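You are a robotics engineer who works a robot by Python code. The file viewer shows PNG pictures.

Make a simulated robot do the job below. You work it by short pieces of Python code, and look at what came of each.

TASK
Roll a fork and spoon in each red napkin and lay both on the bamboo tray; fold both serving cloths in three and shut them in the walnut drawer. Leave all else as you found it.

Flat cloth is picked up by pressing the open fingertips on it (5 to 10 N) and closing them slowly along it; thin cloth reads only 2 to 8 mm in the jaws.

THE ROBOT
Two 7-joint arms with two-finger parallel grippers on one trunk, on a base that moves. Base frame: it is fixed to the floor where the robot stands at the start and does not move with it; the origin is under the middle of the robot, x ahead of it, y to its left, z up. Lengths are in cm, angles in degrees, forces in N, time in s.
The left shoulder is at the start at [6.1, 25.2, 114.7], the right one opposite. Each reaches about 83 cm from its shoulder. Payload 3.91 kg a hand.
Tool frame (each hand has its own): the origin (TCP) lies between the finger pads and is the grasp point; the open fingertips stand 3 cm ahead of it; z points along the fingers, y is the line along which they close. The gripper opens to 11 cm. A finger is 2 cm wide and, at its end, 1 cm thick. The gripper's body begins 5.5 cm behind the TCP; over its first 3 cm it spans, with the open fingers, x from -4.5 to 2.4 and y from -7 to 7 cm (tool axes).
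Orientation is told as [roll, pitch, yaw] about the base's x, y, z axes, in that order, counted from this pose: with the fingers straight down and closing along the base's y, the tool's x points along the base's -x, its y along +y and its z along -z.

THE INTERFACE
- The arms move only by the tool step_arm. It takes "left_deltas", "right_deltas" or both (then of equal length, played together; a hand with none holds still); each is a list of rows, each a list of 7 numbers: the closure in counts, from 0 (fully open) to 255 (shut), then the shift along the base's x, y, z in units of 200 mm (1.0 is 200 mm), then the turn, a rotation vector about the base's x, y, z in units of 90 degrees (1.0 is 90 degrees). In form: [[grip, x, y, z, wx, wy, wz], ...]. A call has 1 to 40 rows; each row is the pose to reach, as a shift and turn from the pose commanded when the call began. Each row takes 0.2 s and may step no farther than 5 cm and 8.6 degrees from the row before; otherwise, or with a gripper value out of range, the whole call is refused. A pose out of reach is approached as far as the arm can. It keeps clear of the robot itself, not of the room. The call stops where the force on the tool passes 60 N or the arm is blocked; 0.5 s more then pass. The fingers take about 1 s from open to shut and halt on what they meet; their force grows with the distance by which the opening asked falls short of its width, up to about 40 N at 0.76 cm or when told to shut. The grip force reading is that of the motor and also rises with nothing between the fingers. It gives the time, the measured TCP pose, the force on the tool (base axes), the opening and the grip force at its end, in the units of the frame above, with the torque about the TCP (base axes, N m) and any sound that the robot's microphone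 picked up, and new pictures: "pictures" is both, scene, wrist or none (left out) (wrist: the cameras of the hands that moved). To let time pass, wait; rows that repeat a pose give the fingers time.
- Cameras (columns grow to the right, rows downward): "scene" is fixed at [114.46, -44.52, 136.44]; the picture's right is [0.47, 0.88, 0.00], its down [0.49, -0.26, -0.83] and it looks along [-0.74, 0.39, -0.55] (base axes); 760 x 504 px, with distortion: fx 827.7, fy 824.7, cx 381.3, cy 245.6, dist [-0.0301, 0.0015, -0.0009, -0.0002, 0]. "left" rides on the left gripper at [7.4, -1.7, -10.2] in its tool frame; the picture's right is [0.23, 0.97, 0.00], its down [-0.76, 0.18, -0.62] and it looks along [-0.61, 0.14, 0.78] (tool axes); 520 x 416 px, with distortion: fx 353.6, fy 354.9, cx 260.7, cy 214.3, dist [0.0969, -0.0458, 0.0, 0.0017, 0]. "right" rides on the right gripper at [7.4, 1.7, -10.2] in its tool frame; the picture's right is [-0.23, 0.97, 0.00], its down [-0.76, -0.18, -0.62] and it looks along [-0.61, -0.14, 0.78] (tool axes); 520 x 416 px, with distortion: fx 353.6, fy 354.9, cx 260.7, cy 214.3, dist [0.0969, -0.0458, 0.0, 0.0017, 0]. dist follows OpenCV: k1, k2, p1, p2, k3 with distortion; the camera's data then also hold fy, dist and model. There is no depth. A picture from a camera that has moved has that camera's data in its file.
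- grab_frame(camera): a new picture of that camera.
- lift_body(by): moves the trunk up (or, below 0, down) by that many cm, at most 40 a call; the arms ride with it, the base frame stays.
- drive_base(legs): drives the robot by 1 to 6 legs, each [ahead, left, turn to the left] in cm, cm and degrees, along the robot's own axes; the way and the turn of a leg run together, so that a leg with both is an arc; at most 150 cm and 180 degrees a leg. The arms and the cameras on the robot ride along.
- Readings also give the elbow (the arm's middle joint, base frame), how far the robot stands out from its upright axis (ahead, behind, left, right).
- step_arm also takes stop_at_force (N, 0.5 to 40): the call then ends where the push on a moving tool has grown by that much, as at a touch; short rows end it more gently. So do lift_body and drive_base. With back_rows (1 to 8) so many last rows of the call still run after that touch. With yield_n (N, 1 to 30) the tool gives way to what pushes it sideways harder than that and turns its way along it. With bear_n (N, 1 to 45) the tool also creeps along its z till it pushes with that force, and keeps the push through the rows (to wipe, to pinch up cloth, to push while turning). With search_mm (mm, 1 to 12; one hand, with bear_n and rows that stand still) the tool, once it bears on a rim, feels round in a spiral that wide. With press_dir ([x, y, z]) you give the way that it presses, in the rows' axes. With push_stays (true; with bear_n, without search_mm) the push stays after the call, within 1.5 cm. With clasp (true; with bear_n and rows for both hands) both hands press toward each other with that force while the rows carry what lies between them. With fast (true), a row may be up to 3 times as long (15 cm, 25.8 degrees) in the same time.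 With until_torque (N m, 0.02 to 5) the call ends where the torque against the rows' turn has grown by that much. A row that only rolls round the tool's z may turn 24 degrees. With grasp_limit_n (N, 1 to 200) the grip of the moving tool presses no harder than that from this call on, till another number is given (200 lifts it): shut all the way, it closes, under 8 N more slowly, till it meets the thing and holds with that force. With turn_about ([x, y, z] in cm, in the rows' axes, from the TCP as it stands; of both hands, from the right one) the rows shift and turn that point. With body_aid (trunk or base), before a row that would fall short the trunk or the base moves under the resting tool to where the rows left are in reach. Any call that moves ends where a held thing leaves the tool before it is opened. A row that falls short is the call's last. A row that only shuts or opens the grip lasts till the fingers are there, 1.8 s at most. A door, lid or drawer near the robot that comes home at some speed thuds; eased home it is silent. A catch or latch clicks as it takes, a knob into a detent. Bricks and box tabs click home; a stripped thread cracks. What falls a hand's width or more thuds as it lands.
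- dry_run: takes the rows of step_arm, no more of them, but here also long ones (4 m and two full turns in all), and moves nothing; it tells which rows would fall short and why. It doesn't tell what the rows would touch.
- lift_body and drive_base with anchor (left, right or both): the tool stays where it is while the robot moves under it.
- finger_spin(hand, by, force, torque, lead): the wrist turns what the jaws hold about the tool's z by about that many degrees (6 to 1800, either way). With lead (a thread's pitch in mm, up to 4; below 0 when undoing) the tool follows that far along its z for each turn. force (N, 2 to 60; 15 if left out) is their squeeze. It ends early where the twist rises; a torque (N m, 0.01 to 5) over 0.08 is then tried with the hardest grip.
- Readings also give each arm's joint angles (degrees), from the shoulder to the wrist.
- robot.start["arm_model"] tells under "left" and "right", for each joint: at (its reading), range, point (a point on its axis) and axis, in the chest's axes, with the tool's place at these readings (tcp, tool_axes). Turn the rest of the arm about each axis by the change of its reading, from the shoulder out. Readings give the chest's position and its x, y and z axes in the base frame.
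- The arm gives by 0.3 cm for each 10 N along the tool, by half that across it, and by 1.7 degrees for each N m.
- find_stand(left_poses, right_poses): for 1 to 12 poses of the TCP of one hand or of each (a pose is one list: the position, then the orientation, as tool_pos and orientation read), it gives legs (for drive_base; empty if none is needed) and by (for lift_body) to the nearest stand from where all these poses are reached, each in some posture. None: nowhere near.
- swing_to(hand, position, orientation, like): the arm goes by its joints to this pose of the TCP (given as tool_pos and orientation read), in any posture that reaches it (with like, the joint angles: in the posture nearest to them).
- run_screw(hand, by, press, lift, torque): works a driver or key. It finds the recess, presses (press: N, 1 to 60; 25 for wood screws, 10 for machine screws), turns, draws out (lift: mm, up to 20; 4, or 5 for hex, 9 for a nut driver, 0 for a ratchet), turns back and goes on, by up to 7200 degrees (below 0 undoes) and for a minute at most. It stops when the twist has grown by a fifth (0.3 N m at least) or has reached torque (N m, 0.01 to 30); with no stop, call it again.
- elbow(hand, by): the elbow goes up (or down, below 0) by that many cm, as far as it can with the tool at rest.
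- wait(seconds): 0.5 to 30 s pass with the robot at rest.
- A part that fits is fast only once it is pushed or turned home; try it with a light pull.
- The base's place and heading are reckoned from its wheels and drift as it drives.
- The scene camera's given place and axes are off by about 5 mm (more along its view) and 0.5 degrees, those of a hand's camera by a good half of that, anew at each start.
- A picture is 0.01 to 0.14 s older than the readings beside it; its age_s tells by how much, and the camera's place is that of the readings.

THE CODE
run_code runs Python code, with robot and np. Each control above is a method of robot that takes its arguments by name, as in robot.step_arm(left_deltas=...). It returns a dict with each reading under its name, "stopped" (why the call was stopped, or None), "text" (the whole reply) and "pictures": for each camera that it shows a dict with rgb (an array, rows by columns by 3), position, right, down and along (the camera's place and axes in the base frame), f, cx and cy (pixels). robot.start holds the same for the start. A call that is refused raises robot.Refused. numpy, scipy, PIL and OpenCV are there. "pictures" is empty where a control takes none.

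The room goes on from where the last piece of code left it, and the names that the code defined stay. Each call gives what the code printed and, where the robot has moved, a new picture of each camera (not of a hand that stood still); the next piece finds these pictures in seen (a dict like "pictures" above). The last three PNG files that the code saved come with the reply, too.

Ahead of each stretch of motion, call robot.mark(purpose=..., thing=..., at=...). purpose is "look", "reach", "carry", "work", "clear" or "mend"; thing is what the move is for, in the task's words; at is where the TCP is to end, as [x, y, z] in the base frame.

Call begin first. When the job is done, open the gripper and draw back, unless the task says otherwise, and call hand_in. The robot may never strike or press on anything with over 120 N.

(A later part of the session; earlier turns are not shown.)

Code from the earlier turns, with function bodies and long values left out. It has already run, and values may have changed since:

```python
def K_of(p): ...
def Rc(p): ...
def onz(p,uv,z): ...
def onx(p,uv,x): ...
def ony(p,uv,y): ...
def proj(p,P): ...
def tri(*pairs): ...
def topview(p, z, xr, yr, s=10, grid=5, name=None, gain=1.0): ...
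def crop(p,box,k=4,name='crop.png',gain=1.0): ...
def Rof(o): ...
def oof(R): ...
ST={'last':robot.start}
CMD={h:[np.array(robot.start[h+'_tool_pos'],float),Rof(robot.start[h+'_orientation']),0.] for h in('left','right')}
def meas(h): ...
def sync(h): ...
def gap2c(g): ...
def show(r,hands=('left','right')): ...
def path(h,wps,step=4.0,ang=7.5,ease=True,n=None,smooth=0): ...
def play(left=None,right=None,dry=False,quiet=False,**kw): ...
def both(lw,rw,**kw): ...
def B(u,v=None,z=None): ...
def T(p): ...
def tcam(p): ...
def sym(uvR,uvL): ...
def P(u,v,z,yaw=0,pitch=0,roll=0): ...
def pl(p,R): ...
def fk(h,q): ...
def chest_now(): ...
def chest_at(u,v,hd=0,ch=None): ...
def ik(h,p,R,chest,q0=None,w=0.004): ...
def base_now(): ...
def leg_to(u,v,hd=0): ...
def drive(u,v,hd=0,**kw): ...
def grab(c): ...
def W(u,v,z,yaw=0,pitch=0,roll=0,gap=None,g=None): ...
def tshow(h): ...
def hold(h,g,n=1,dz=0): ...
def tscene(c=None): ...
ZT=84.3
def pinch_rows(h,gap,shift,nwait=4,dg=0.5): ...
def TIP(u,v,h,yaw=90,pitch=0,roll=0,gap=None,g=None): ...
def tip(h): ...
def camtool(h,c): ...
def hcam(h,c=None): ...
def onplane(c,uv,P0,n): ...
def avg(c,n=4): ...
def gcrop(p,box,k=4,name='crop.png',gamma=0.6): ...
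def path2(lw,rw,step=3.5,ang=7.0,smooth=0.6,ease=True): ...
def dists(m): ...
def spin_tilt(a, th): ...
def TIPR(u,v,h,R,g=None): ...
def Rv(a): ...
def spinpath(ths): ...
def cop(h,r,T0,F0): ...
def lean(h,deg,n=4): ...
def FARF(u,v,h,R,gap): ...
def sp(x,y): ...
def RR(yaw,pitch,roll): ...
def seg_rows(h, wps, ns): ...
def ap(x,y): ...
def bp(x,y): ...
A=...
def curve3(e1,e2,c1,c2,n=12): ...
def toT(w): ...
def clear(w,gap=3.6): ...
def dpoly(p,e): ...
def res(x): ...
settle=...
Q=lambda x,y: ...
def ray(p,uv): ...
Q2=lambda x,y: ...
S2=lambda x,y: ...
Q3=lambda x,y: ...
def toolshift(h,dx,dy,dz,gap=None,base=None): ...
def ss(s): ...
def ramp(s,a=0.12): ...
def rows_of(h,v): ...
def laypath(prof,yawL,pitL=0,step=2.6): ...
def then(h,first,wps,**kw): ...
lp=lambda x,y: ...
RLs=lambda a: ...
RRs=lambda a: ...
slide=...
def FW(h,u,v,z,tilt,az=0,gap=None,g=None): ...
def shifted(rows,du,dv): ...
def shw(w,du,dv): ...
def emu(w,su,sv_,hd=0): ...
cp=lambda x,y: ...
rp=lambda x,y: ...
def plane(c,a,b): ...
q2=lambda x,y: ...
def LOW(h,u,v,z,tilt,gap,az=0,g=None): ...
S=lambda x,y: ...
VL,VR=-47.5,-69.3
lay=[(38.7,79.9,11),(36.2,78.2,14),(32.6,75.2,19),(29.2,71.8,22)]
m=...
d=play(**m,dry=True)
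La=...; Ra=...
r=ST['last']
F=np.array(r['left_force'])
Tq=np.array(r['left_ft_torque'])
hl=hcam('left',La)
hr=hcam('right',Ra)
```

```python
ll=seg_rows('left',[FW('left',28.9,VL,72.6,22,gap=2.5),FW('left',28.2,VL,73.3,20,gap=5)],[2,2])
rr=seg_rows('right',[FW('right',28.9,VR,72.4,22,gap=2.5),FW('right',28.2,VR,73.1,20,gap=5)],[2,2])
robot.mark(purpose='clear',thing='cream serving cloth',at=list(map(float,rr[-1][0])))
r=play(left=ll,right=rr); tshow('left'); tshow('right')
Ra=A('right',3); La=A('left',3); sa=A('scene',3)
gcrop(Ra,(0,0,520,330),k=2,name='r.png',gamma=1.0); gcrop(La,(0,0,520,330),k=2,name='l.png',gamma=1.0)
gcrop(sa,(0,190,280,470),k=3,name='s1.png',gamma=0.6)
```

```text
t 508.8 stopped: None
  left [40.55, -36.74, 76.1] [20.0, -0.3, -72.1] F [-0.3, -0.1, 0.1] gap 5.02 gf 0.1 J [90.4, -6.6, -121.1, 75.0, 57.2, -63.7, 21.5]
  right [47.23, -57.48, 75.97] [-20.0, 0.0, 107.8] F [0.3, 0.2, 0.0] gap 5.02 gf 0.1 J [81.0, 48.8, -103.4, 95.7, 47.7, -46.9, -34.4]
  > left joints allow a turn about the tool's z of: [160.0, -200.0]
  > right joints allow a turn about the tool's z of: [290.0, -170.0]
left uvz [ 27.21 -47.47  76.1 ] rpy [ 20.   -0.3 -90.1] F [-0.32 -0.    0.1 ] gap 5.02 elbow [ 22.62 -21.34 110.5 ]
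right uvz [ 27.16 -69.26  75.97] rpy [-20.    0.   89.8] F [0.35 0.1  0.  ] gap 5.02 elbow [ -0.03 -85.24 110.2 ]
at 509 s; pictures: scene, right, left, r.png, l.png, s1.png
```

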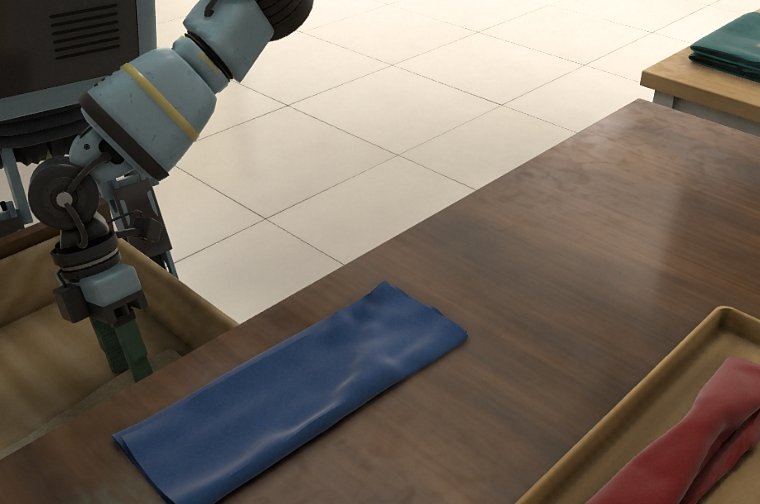

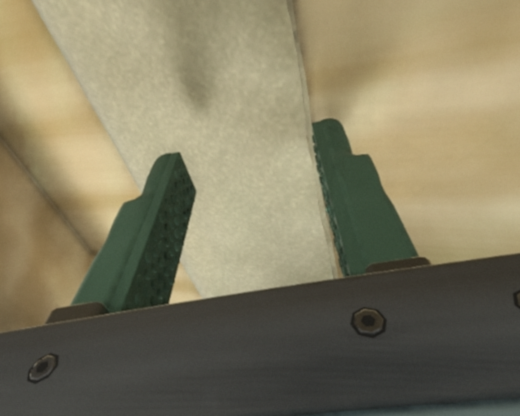

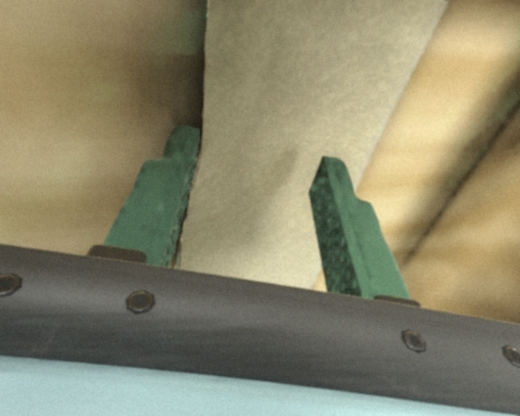

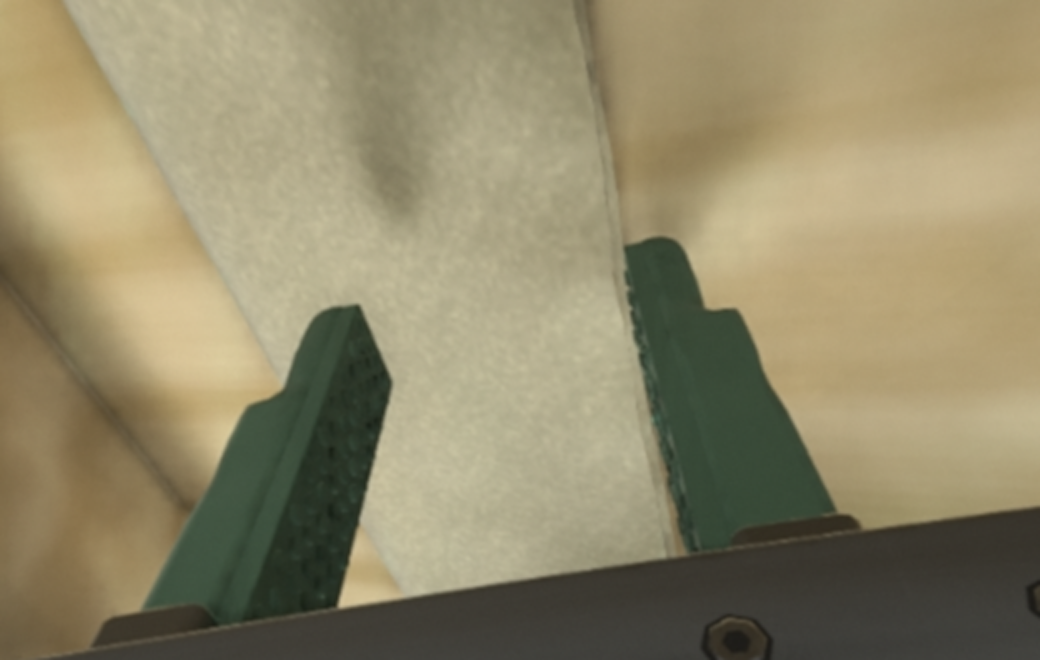

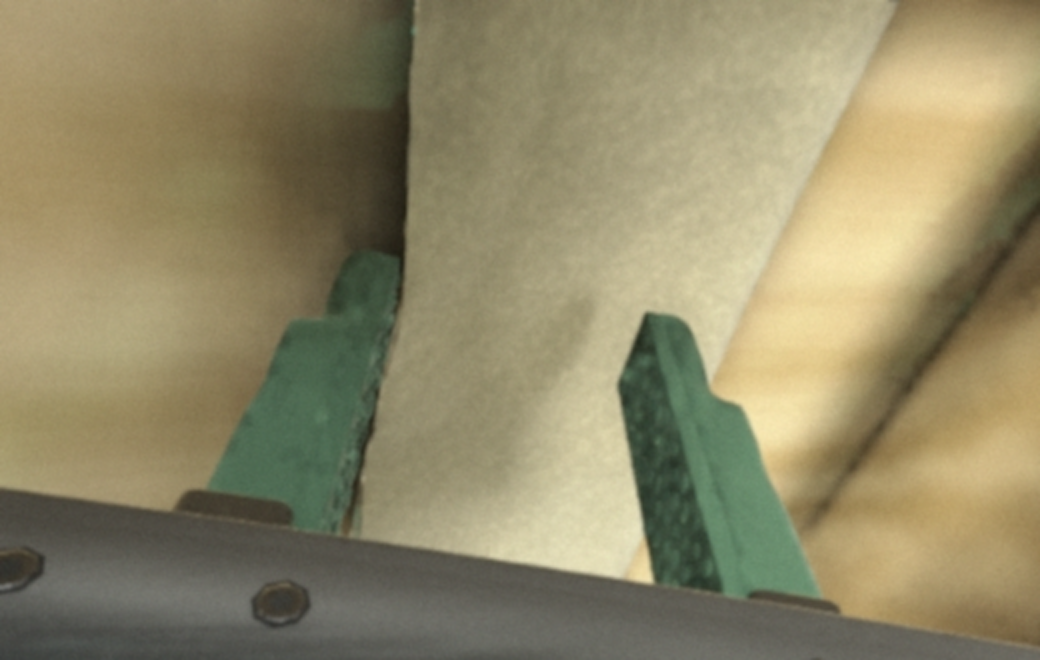

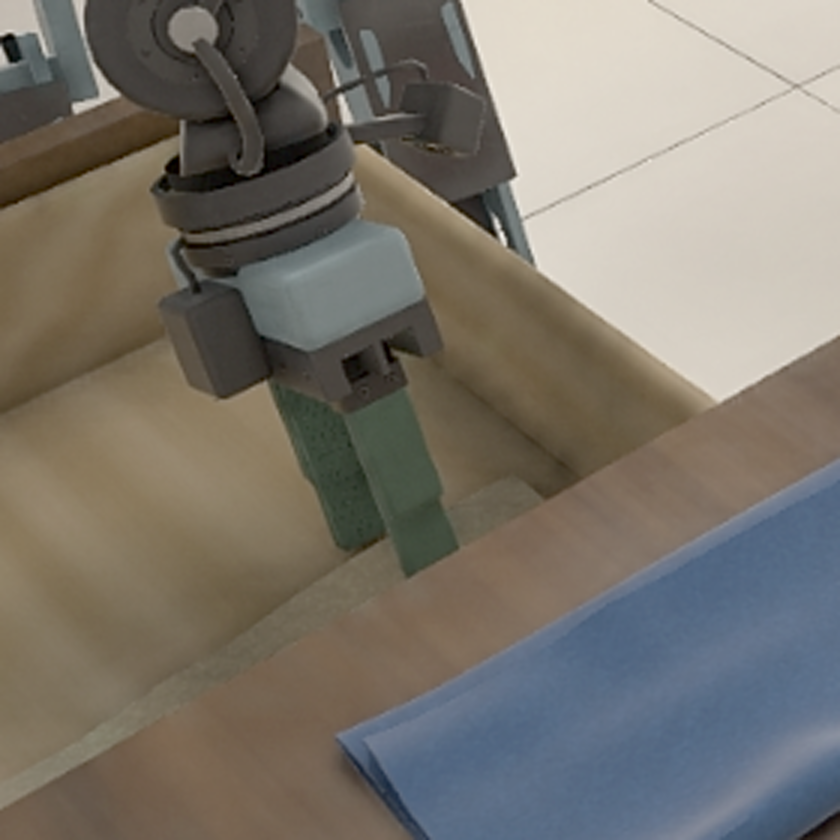

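```python
ll=seg_rows('left',[FW('left',27.3,VL,74.0,19,gap=5),FW('left',28.2,VL-0.5,74.4,16,gap=2.5),FW('left',29.8,VL-1,73.3,14,gap=1.3),FW('left',29.8,VL-1,72.3,14,gap=1.3)],[2,2,2,2])
rr=seg_rows('right',[FW('right',28.0,VR,73.8,19,gap=4.5),FW('right',29,VR+0.5,74.0,16,gap=2.5),FW('right',30,VR+1,73.1,14,gap=1.3),FW('right',30,VR+1,72.1,14,gap=1.3)],[2,2,2,2])
robot.mark(purpose='work',thing='cream serving cloth (slide it to the back of the drawer)',at=list(map(float,FW('right',35,VR+1,72,14)[0])))
r=play(left=ll,right=rr); tshow('left'); tshow('right')
Ra=A('right',2); La=A('left',2)
gcrop(Ra,(0,0,520,330),k=2,name='r.png',gamma=1.0); gcrop(La,(0,0,520,330),k=2,name='l.png',gamma=1.0)
```

```text
t 510.8 stopped: None
  left [42.68, -37.13, 75.24] [13.8, 0.0, -72.1] F [-0.3, 0.2, 0.1] gap 1.26 gf 0.1 J [88.3, -8.1, -118.2, 64.4, 66.6, -60.7, 8.5]
  right [48.96, -55.9, 75.05] [-14.3, 0.0, 107.9] F [0.0, -0.1, 0.2] gap 1.31 gf 0.1 J [83.4, 42.5, -104.9, 87.1, 59.1, -48.8, -41.7]
  > left joints allow a turn about the tool's z of: [180.0, -200.0]
  > right joints allow a turn about the tool's z of: [290.0, -150.0]
left uvz [ 29.12 -48.5   75.24] rpy [ 13.8   0.  -90.1] F [-0.22  0.28  0.1 ] gap 1.26 elbow [ 21.93 -22.16 109.57]
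right uvz [ 29.29 -68.29  75.05] rpy [-14.3   0.   89.9] F [-0.03 -0.1   0.2 ] gap 1.31 elbow [  3.11 -83.   110.09]
at 511 s; pictures: scene, right, left, r.png, l.png
```

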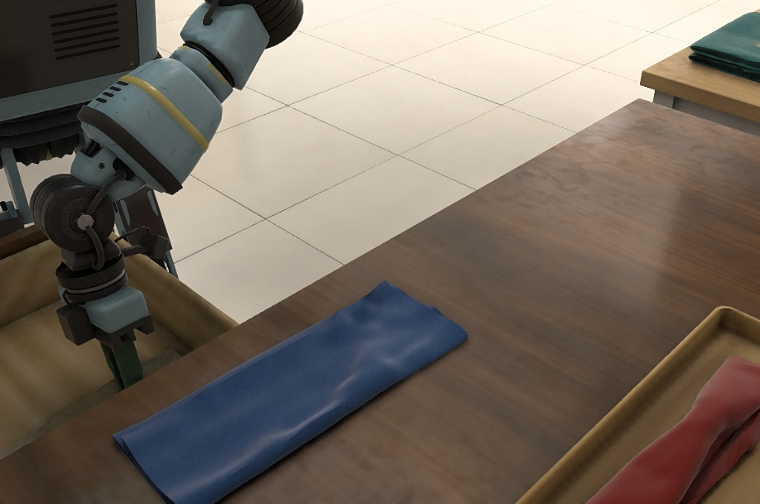

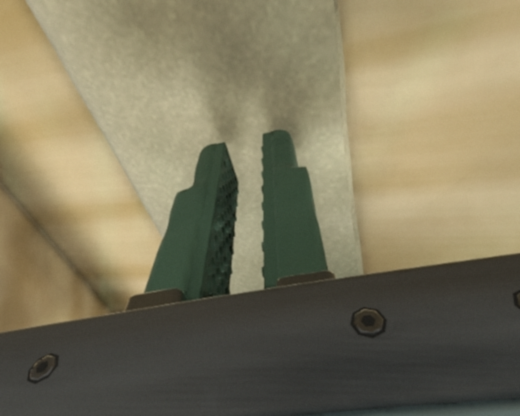

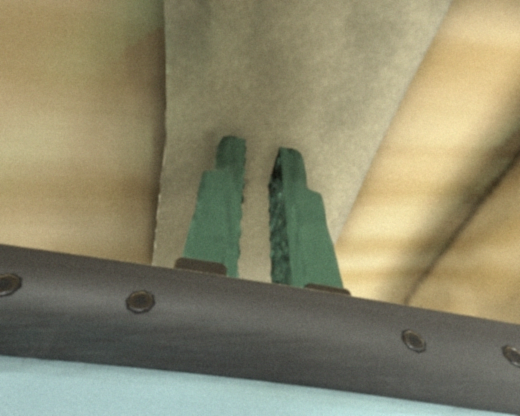

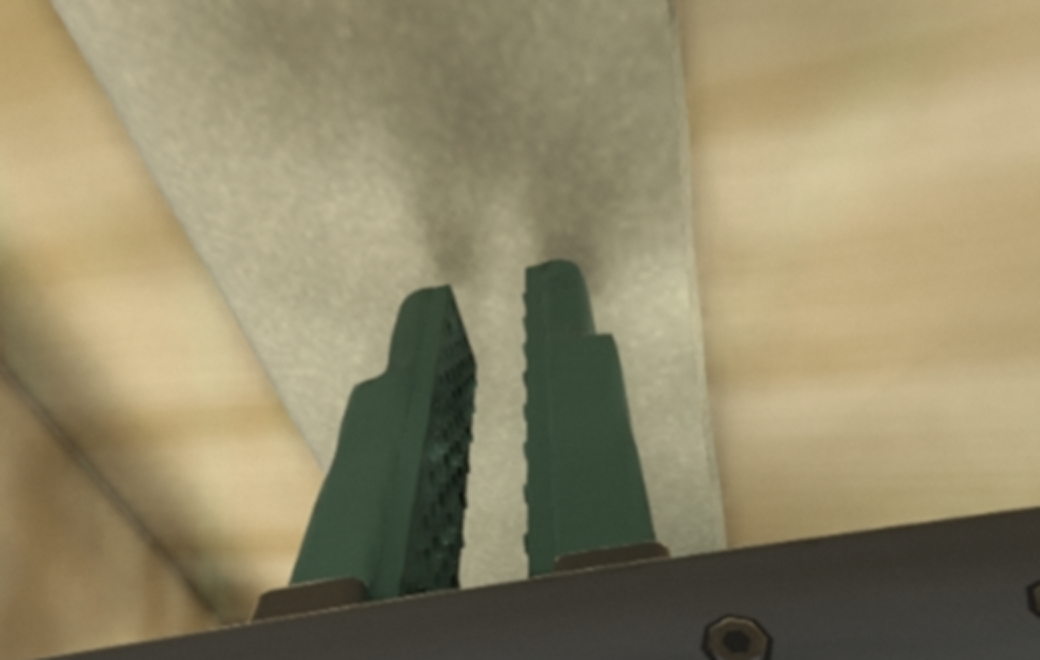

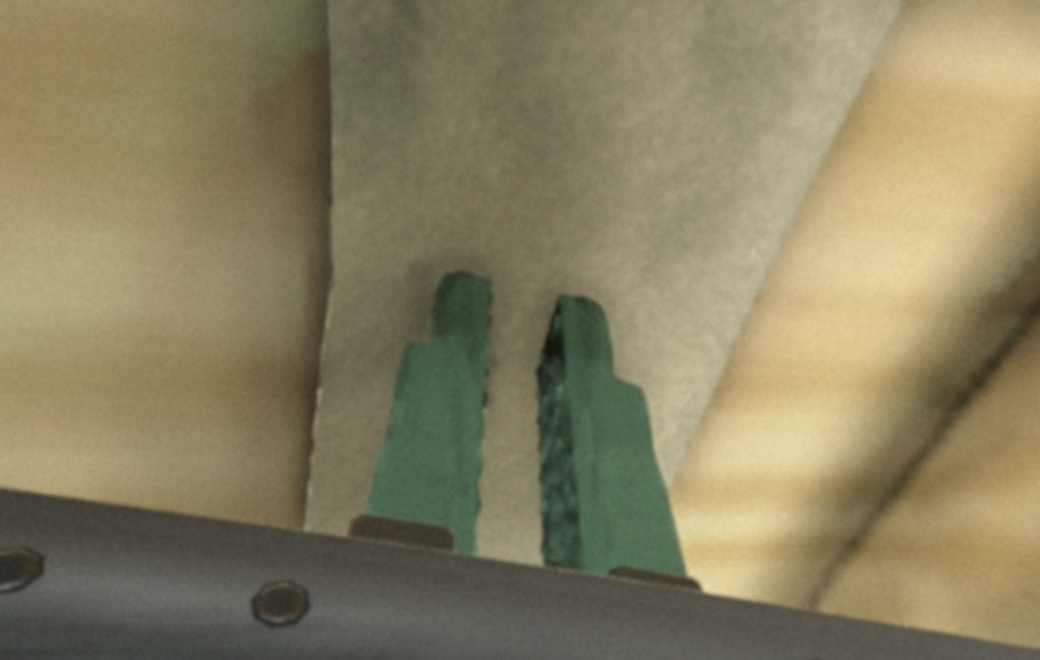

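```python
r=play(left=slide('left',4.6,5,4),right=slide('right',4.4,5,4),bear_n=2.5); tshow('left'); tshow('right')
Ra=A('right',2); La=A('left',2); hl=hcam('left',La); hr=hcam('right',Ra)
topview(hl,71.6,(22,48),(-66,-36),s=28,name='t1.png',grid=2); topview(hr,71.6,(22,48),(-82,-52),s=28,name='t2.png',grid=2)
```

```text
t 513.1 stopped: None
  left [47.22, -35.7, 74.44] [13.7, 0.0, -72.1] F [-0.3, 0.1, 0.0] gap 1.26 gf 0.2 J [85.5, -10.2, -115.5, 50.3, 70.1, -58.3, -4.2]
  right [53.36, -54.51, 74.25] [-14.3, -0.1, 107.8] F [0.1, 0.0, -0.1] gap 1.31 gf 0.0 J [82.9, 35.4, -102.8, 73.7, 66.0, -47.6, -50.5]
  > left joints allow a turn about the tool's z of: [170.0, -200.0]
  > right joints allow a turn about the tool's z of: [290.0, -120.0]
left uvz [ 33.88 -48.54  74.44] rpy [ 13.7   0.  -90.1] F [-0.25  0.19  0.  ] gap 1.26 elbow [ 20.84 -23.2  108.33]
right uvz [ 33.9  -68.33  74.25] rpy [-14.3  -0.1  89.8] F [ 0.1  -0.03 -0.1 ] gap 1.31 elbow [  5.82 -80.13 108.99]
at 513 s; pictures: scene, right, left, t1.png, t2.png
```

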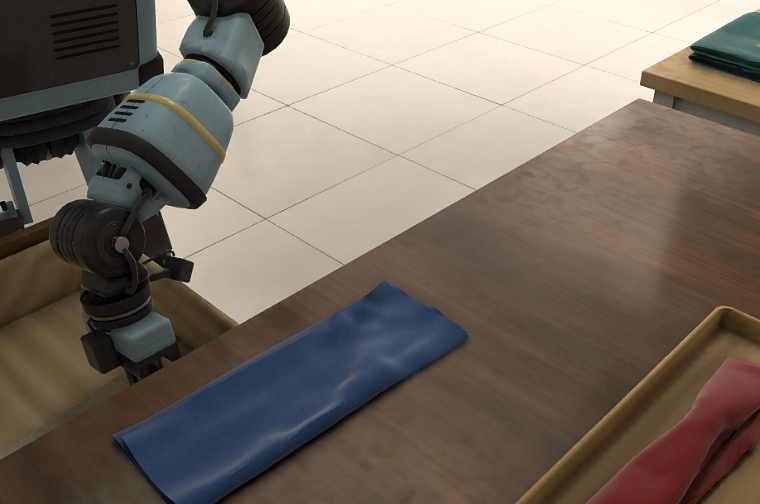

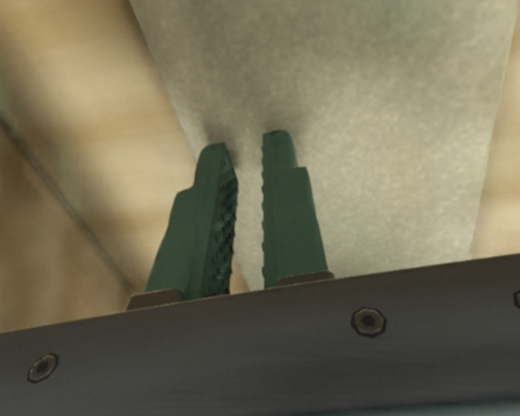

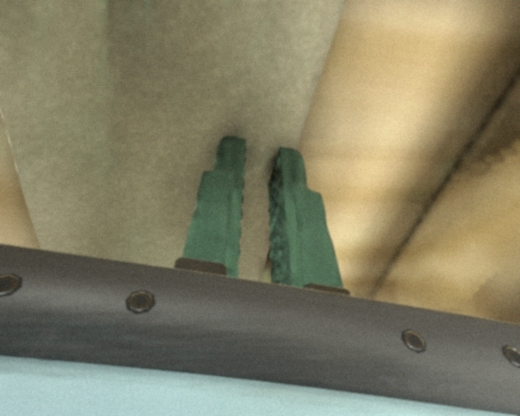

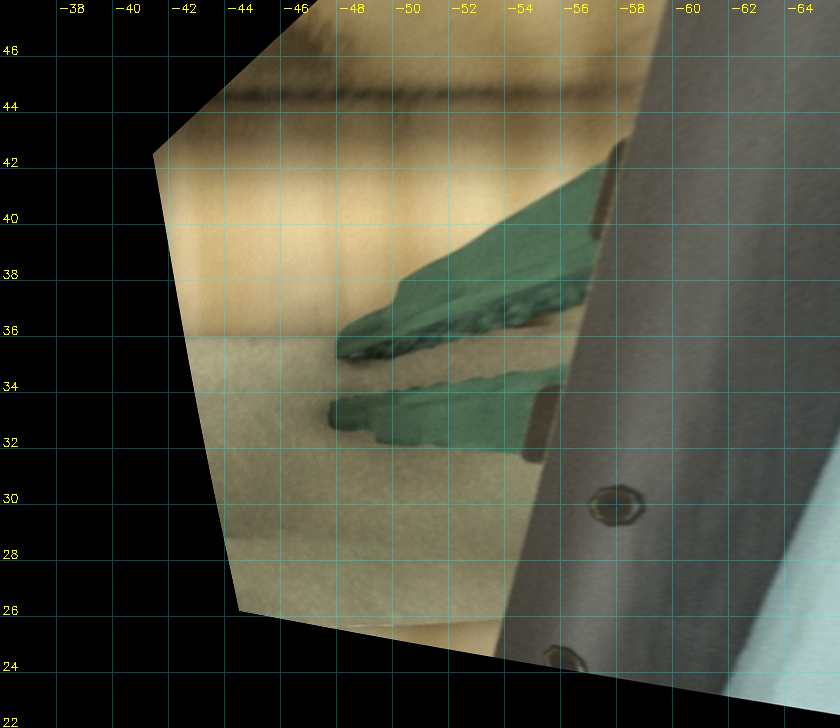

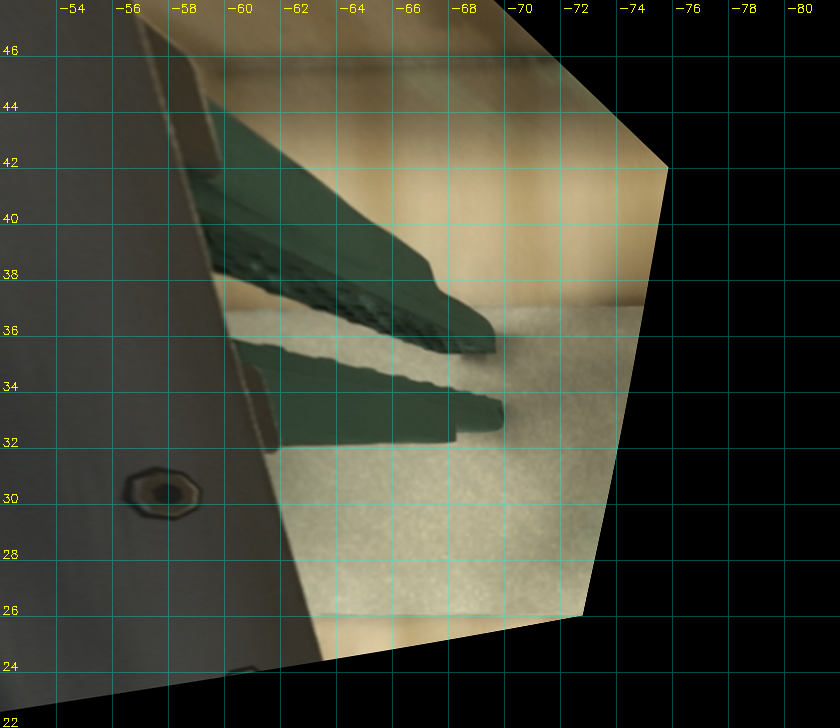

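```python
old=seen
gcrop(La,(340,40,520,320),k=3,name='l.png',gamma=1.0)
print('now: L back foot',[onz(hl,(519,72),z).round(1).tolist() for z in(69.8,70.5,71.2)],[onz(hl,(375,292),z).round(1).tolist() for z in(69.8,70.5,71.2)])
print('now: R back foot',[onz(hr,(2,122),z).round(1).tolist() for z in(69.8,70.5,71.2)],[onz(hr,(130,288),z).round(1).tolist() for z in(69.8,70.5,71.2)])
print('now: L far fold',[onz(hl,(345,3),z+.3).round(1).tolist() for z in(69.8,70.5,71.2)],'near',[onz(hl,(38,246),z+.3).round(1).tolist() for z in(69.8,70.5,71.2)])
print('now: R far fold',[onz(hr,(130,3),z+.3).round(1).tolist() for z in(69.8,70.5,71.2)],'near',[onz(hr,(473,255),z+.3).round(1).tolist() for z in(69.8,70.5,71.2)])
```

```text
now: L back foot [[46.7, -44.0, 69.8], [45.9, -43.9, 70.5], [45.1, -43.8, 71.2]] [[47.2, -60.7, 69.8], [46.3, -59.7, 70.5], [45.5, -58.8, 71.2]]
now: R back foot [[48.4, -71.0, 69.8], [47.5, -71.3, 70.5], [46.5, -71.5, 71.2]] [[47.9, -57.2, 69.8], [47.0, -58.2, 70.5], [46.1, -59.1, 71.2]]
now: L far fold [[36.7, -42.8, 70.1], [36.4, -42.8, 70.8], [36.0, -42.7, 71.5]] near [[25.4, -55.3, 70.1], [25.6, -54.6, 70.8], [25.8, -53.9, 71.5]]
now: R far fold [[38.1, -74.8, 70.1], [37.6, -74.8, 70.8], [37.2, -74.9, 71.5]] near [[25.5, -61.8, 70.1], [25.7, -62.5, 70.8], [25.9, -63.2, 71.5]]
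at 513 s; pictures: l.png
```

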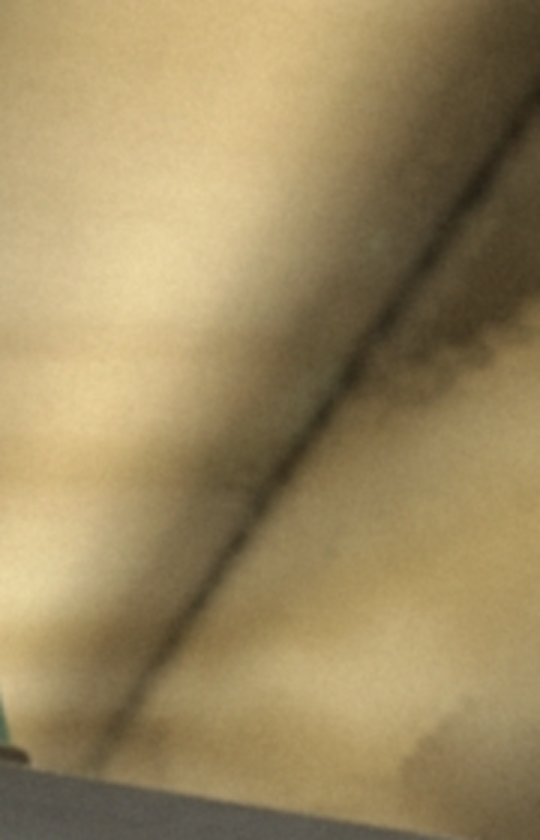

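```python
ll=seg_rows('left',[FW('left',32.7,VL-1,72.0,15,gap=1.3),FW('left',30.6,VL-1,71.45,15,gap=1.3)],[2,2])
rr=seg_rows('right',[FW('right',32.7,VR+1,71.8,15,gap=1.3),FW('right',30.8,VR+1,71.3,15,gap=1.3)],[2,2])
robot.mark(purpose='mend',thing='cream serving cloth (slide it to the back of the drawer)',at=list(map(float,FW('right',35.5,VR+1,71,15)[0])))
r=play(left=ll,right=rr,quiet=True); tshow('left'); tshow('right')
r=play(left=hold('left',CMD['left'][2],5),right=hold('right',CMD['right'][2],5),bear_n=2.8,push_stays=True,quiet=True); tshow('left'); tshow('right')
if min(r['left_force'][2],r['right_force'][2])>1.2:
    r=play(left=slide('left',4.8,5,0),right=slide('right',4.6,5,0),bear_n=2.8); tshow('left'); tshow('right')
Ra=A('right',2); La=A('left',2); hl=hcam('left',La); hr=hcam('right',Ra)
topview(hl,70.9,(22,48),(-66,-36),s=24,name='t1.png',grid=2); topview(hr,70.9,(22,48),(-82,-52),s=24,name='t2.png',grid=2)
```

```text
left uvz [ 29.78 -48.49  74.35] rpy [ 15.   0. -90.] F [-0.16  0.16 -0.1 ] gap 1.26 elbow [ 21.39 -22.21 108.59]
right uvz [ 29.92 -68.32  74.21] rpy [-14.8   0.3  90.3] F [ 0.41 -0.03  0.1 ] gap 1.31 elbow [  3.4  -82.49 109.3 ]
left uvz [ 29.94 -48.43  74.  ] rpy [ 14.9   0.  -90. ] F [-0.16  0.79  2.9 ] gap 1.26 elbow [ 21.22 -22.34 108.3 ]
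right uvz [ 30.1  -68.21  73.88] rpy [-14.7   0.3  90.4] F [-0.16 -0.16  2.6 ] gap 1.31 elbow [  3.57 -82.23 109.1 ]
t 517.2 stopped: None
  left [47.95, -35.33, 74.15] [15.1, -0.3, -72.0] F [-0.1, 0.4, 0.1] gap 1.26 gf 0.1 J [84.4, -10.1, -114.4, 48.7, 67.6, -57.9, -4.7]
  right [54.02, -54.24, 73.98] [-14.6, 0.3, 108.3] F [0.1, 0.2, 0.0] gap 1.31 gf 0.0 J [82.0, 34.2, -101.5, 71.6, 65.8, -47.7, -52.2]
  > left joints allow a turn about the tool's z of: [170.0, -200.0]
  > right joints allow a turn about the tool's z of: [290.0, -120.0]
left uvz [ 34.69 -48.42  74.15] rpy [ 15.1  -0.3 -90. ] F [0.03 0.41 0.1 ] gap 1.26 elbow [ 20.54 -23.18 107.81]
right uvz [ 34.61 -68.28  73.98] rpy [-14.6   0.3  90.3] F [0.16 0.16 0.  ] gap 1.31 elbow [  6.02 -79.56 108.49]
at 517 s; pictures: scene, right, left, t1.png, t2.png
```

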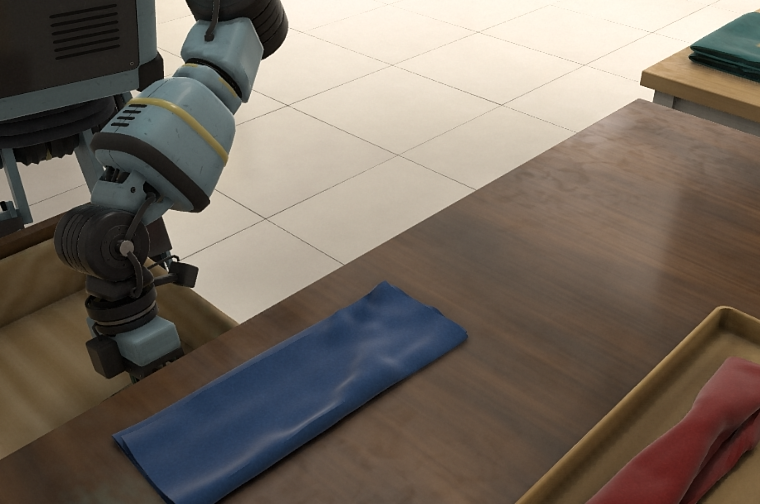

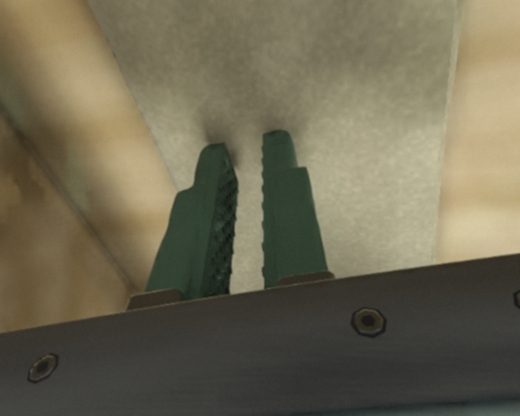

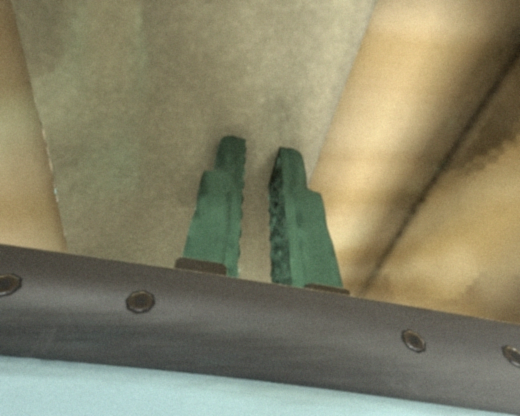

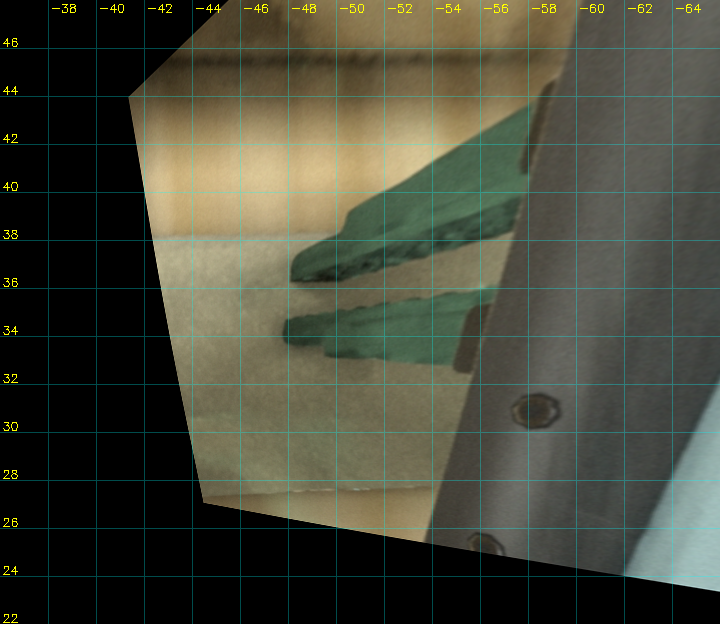

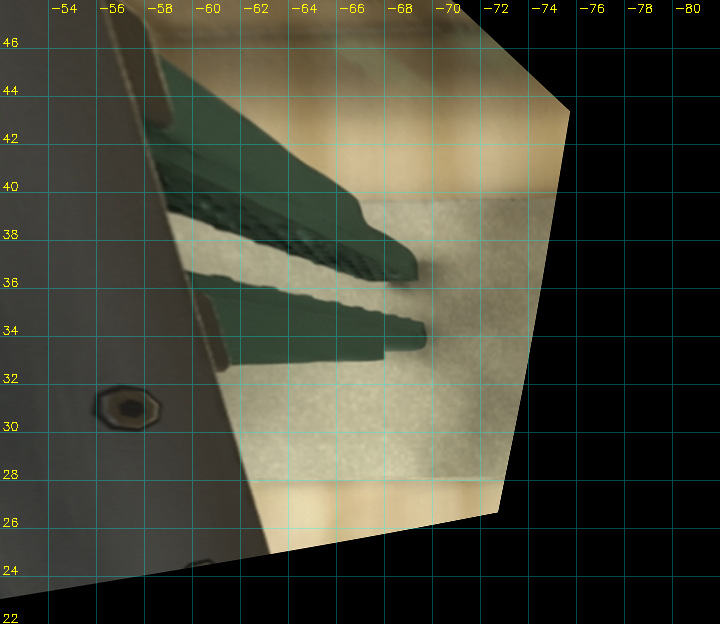

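```python
sync('left'); sync('right')
m=path2([FW('left',34.8,-48.4,74.5,16,gap=1.3),FW('left',35,-47.5,84,22,gap=1.3),FW('left',40,-42,90.5,32,gap=1.3),FW('left',49.5,-34,89.5,40,gap=1.3),FW('left',52.6,-32.5,86.3,40,gap=1.3)],
        [FW('right',34.8,-68.3,74.3,16,gap=1.3),FW('right',35,-67.5,84,22,gap=1.3),FW('right',40,-62,90.5,32,gap=1.3),FW('right',49.5,-54,89.5,40,gap=1.3),FW('right',52.4,-52.5,86.1,40,gap=1.3)],step=3.6,smooth=0.6)
print(np.round([T(w[0]+3*w[1][:,2]) for w in m['left']],1))
d=play(**m,dry=True)
if 'every row' in d['text']:
    robot.mark(purpose='reach',thing='blue serving cloth',at=list(map(float,m['right'][-1][0])))
    k=5
    r=play(left=m['left'],right=m['right']); tshow('left'); tshow('right'); print(r['stands out'])
    Ra=A('right',2); La=A('left',2); hl=hcam('left',La); hr=hcam('right',Ra)
    topview(hl,ZT+0.3,(36,64),(-50,-22),s=24,name='t1.png',grid=2,gain=1.2); topview(hr,ZT+0.3,(36,64),(-64,-36),s=24,name='t2.png',grid=2,gain=1.2)
```

```text
[[ 35.1 -48.4  72.9]
 [ 34.8 -48.2  76.3]
 [ 34.9 -47.9  79.6]
 [ 35.1 -47.5  82.9]
 [ 36.3 -46.1  85.6]
 [ 38.1 -44.1  88. ]
 [ 40.  -42.1  89.9]
 [ 42.4 -39.9  90.2]
 [ 45.1 -37.7  90. ]
 [ 47.7 -35.5  89.7]
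 [ 50.2 -33.7  88.6]
 [ 51.8 -32.9  87.1]
 [ 52.6 -32.5  86.3]]
13 rows: every row is in reach
t 520.5 stopped: None
  left [58.25, -15.28, 88.61] [39.9, 0.1, -71.9] F [-0.3, -0.3, -0.3] gap 1.26 gf 0.0 J [104.2, 17.0, -119.2, 76.7, 47.1, -55.7, 7.0]
  right [64.26, -34.25, 88.41] [-40.1, -0.3, 107.9] F [0.4, -0.2, -0.1] gap 1.31 gf 0.1 J [89.9, 13.0, -94.2, 61.9, 44.7, -47.3, -33.0]
  > left joints allow a turn about the tool's z of: [190.0, -240.0]
  > right joints allow a turn about the tool's z of: [260.0, -160.0]
left uvz [ 50.68 -32.53  88.61] rpy [ 39.9   0.1 -89.9] F [-0.38 -0.19 -0.3 ] gap 1.26 elbow [ 26.84  -8.3  118.3 ]
right uvz [ 50.53 -52.43  88.41] rpy [-40.1  -0.3  89.9] F [ 0.32 -0.31 -0.1 ] gap 1.31 elbow [ 13.61 -69.08 111.41]
[71.0, 28.0, 40.0, 37.0]
at 520 s; pictures: scene, right, left, t1.png, t2.png
```

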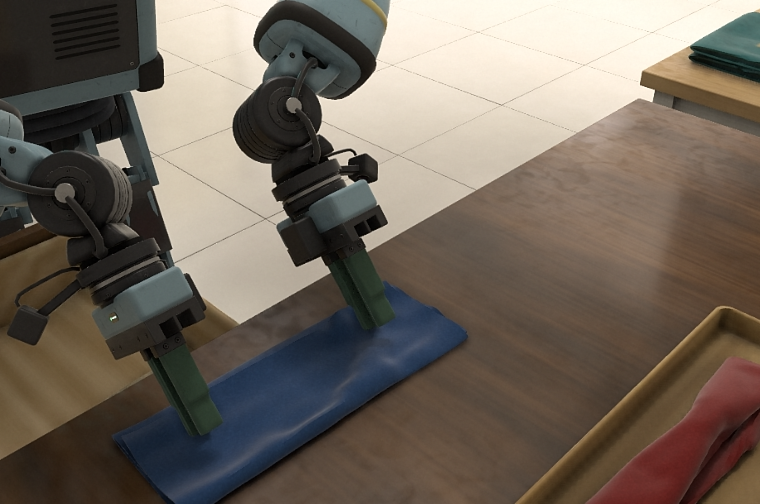

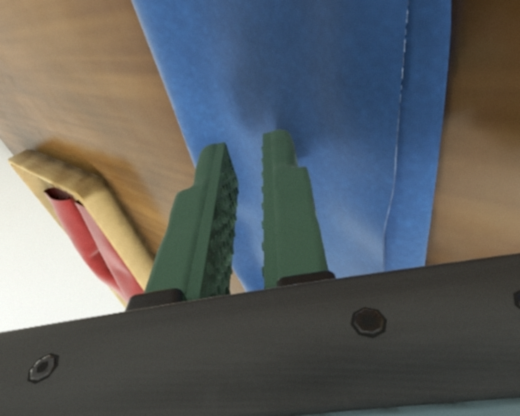

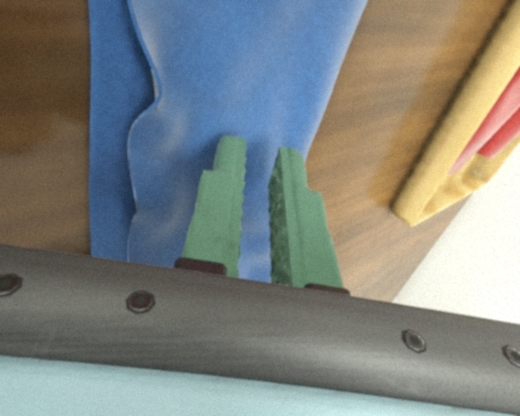

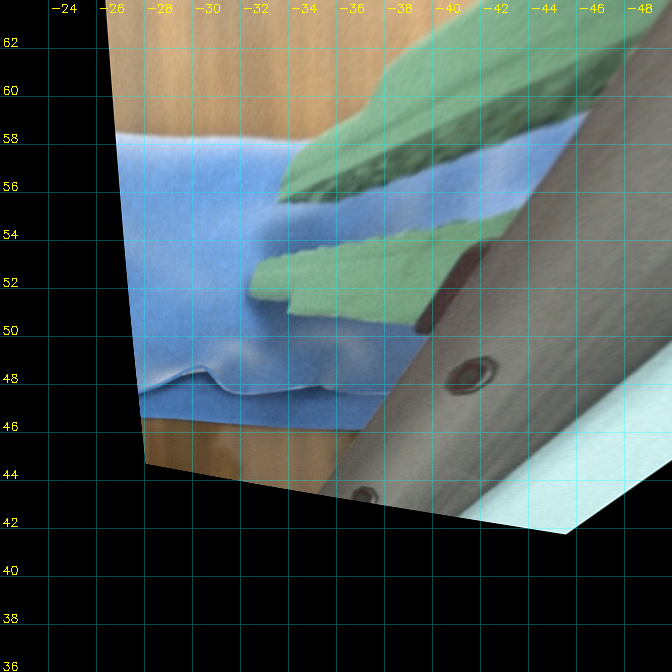

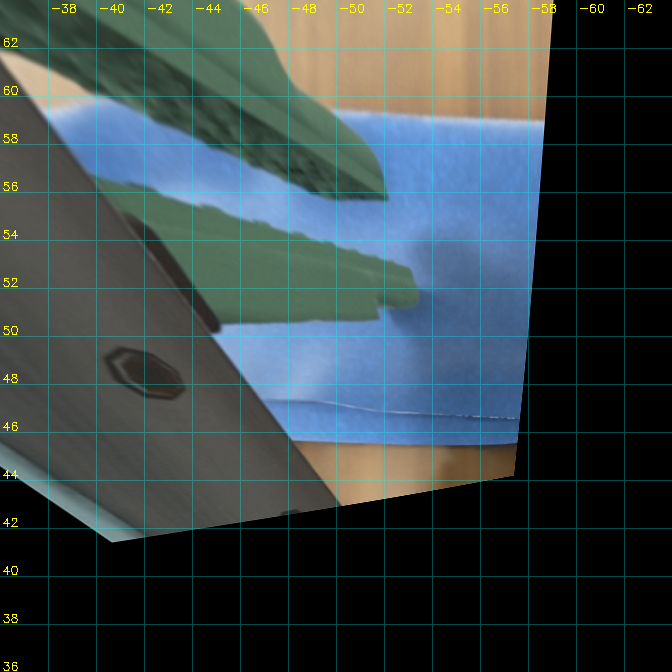

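```python
ll=seg_rows('left',[FW('left',52.9,-32.8,ZT+1.65,40,gap=1.3)],[2]); rr=seg_rows('right',[FW('right',52.7,-52.5,ZT+1.45,40,gap=1.3)],[2])
r=play(left=ll,right=rr,quiet=True); tshow('left'); tshow('right')
robot.mark(purpose='work',thing='blue serving cloth (slide it to the edge)',at=list(map(float,FW('right',44.7,-52.5,ZT+1.3,40)[0])))
r=play(left=hold('left',CMD['left'][2],5),right=hold('right',CMD['right'][2],5),bear_n=3.5,push_stays=True,quiet=True); tshow('left'); tshow('right')
print(tip('left'),tip('right'))
if min(r['left_force'][2],r['right_force'][2])>1.2:
    r=play(left=slide('left',-6,6,0),right=slide('right',-5.6,6,0),bear_n=3.5,push_stays=True); tshow('left'); tshow('right')
Ra=A('right',2); La=A('left',2); hl=hcam('left',La); hr=hcam('right',Ra)
topview(hl,ZT+0.1,(34,60),(-46,-22),s=24,name='t1.png',grid=2,gain=1.2); topview(hr,ZT+0.1,(34,60),(-64,-40),s=24,name='t2.png',grid=2,gain=1.2)
topview(tscene(A('scene',2)),ZT+0.3,(34,62),(-64,-22),s=20,name='top.png',grid=2,gain=1.6)
```

```text
left uvz [ 50.99 -32.79  88.28] rpy [ 39.9   0.1 -89.8] F [-0.1   0.35  0.  ] gap 1.26 elbow [ 26.85  -8.94 118.31]
right uvz [ 50.8  -52.44  88.02] rpy [-40.2  -0.3  89.9] F [ 0.38 -0.12 -0.6 ] gap 1.31 elbow [ 13.8  -68.83 111.09]
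left uvz [ 51.27 -32.84  87.9 ] rpy [ 40.    0.1 -89.9] F [-0.51  0.38  1.8 ] gap 1.26 elbow [ 26.88  -9.15 117.9 ]
right uvz [ 51.16 -52.37  87.75] rpy [-40.2  -0.3  90. ] F [-0.41 -0.6   3.4 ] gap 1.3 elbow [ 13.91 -68.22 110.99]
[ 53.2  -32.83   1.3 ] [ 53.1  -52.36   1.16]
t 524.7 stopped: None
  left [54.5, -16.87, 87.76] [41.8, -0.1, -71.8] F [5.6, 2.4, 23.1] gap 1.02 gf 0.1 J [103.8, 18.1, -120.2, 85.7, 40.1, -61.1, 16.0]
  right [60.7, -35.26, 87.61] [-41.7, -0.3, 108.0] F [6.0, 0.8, 22.4] gap 1.09 gf 0.1 J [87.7, 18.4, -94.1, 74.0, 36.0, -50.7, -24.7]
  > left joints allow a turn about the tool's z of: [200.0, -230.0]
  > right joints allow a turn about the tool's z of: [260.0, -180.0]
left uvz [ 46.62 -32.89  87.76] rpy [ 41.8  -0.1 -89.8] F [ 6.07  0.55 23.1 ] gap 1.02 elbow [ 26.85  -7.67 117.9 ]
right uvz [ 46.83 -52.29  87.61] rpy [-41.7  -0.3  90. ] F [ 5.95 -1.09 22.4 ] gap 1.09 elbow [ 12.15 -71.98 110.31]
at 525 s; pictures: scene, right, left, t1.png, t2.png, top.png
```

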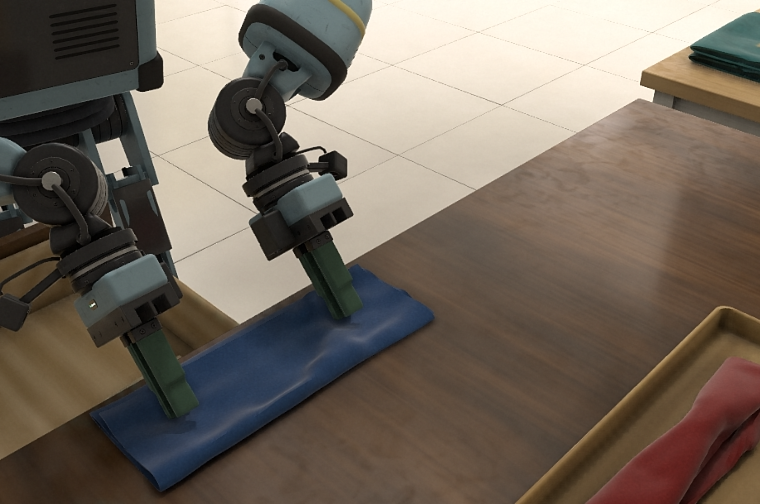

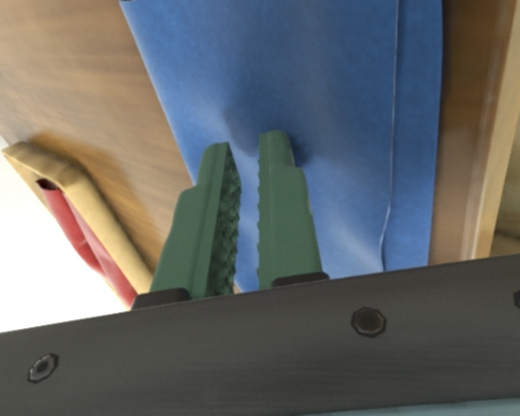

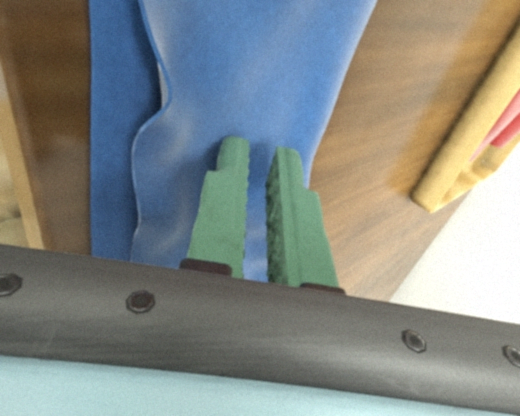

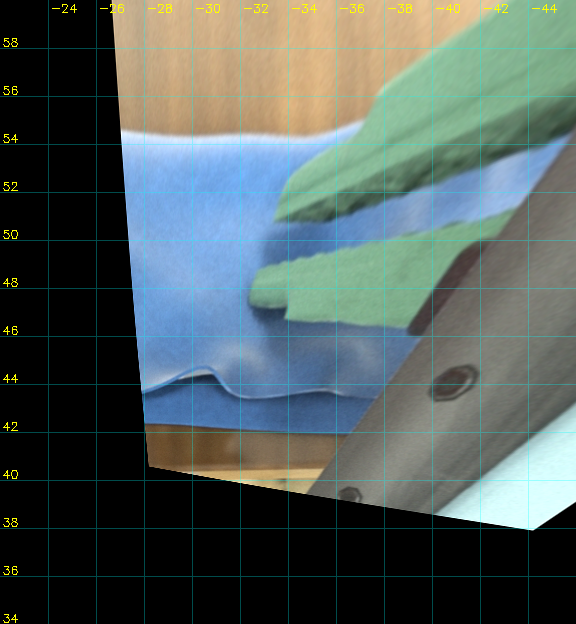

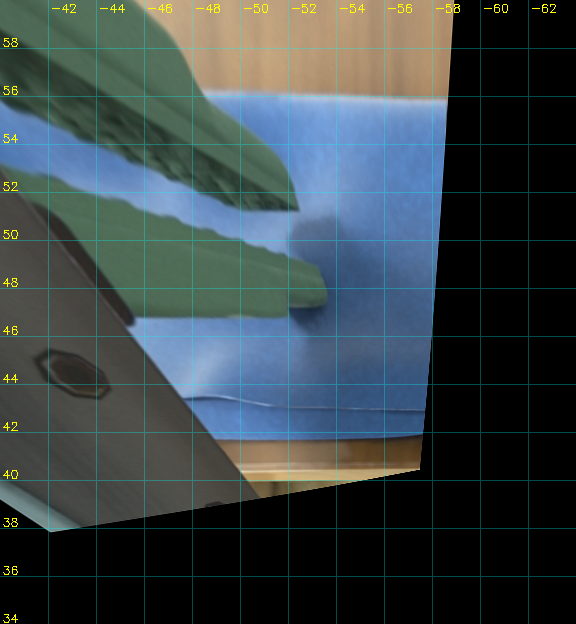

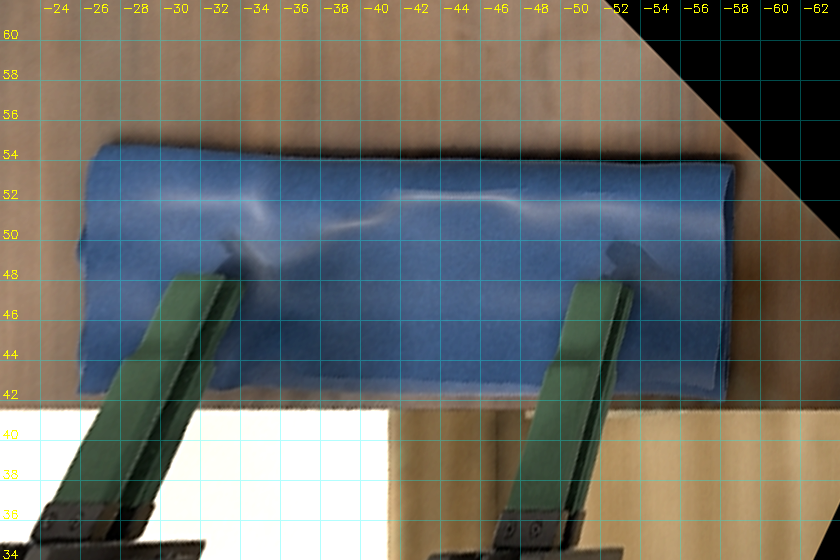

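```python
try:
    r=play(left=slide('left',-5.0,6,4),right=slide('right',-4.8,6,4),bear_n=3.5,press_dir=[0,0,-1])
except robot.Refused as e:
    print('refused',e)
tshow('left'); tshow('right'); print(tip('left'),tip('right'))
Ra=A('right',2); La=A('left',2); hl=hcam('left',La); hr=hcam('right',Ra)
topview(hl,ZT+0.1,(32,58),(-46,-22),s=24,name='t1.png',grid=2,gain=1.2); topview(hr,ZT+0.1,(32,58),(-64,-40),s=24,name='t2.png',grid=2,gain=1.2)
topview(tscene(A('scene',2)),ZT+0.3,(32,58),(-64,-22),s=20,name='top.png',grid=2,gain=1.6)
```

```text
t 527.1 stopped: None
  left [49.44, -18.43, 87.87] [40.5, 0.1, -71.9] F [0.8, 0.3, 3.2] gap 1.23 gf 0.1 J [104.0, 20.4, -119.6, 97.5, 37.8, -68.7, 21.5]
  right [55.93, -36.96, 87.75] [-40.6, -0.3, 107.9] F [1.7, 0.2, 3.9] gap 1.26 gf 0.0 J [86.5, 25.0, -94.0, 88.7, 32.0, -57.8, -19.0]
  > left joints allow a turn about the tool's z of: [210.0, -230.0]
  > right joints allow a turn about the tool's z of: [260.0, -200.0]
left uvz [ 41.33 -32.81  87.87] rpy [ 40.5   0.1 -89.9] F [0.85 0.04 3.2 ] gap 1.23 elbow [ 26.71  -6.37 118.  ]
right uvz [ 41.77 -52.43  87.75] rpy [-40.6  -0.3  89.9] F [ 1.68 -0.34  3.9 ] gap 1.26 elbow [ 10.11 -75.3  109.9 ]
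[ 43.27 -32.8    1.29] [ 43.72 -52.43   1.17]
at 528 s; pictures: scene, right, left, t1.png, t2.png, top.png
```

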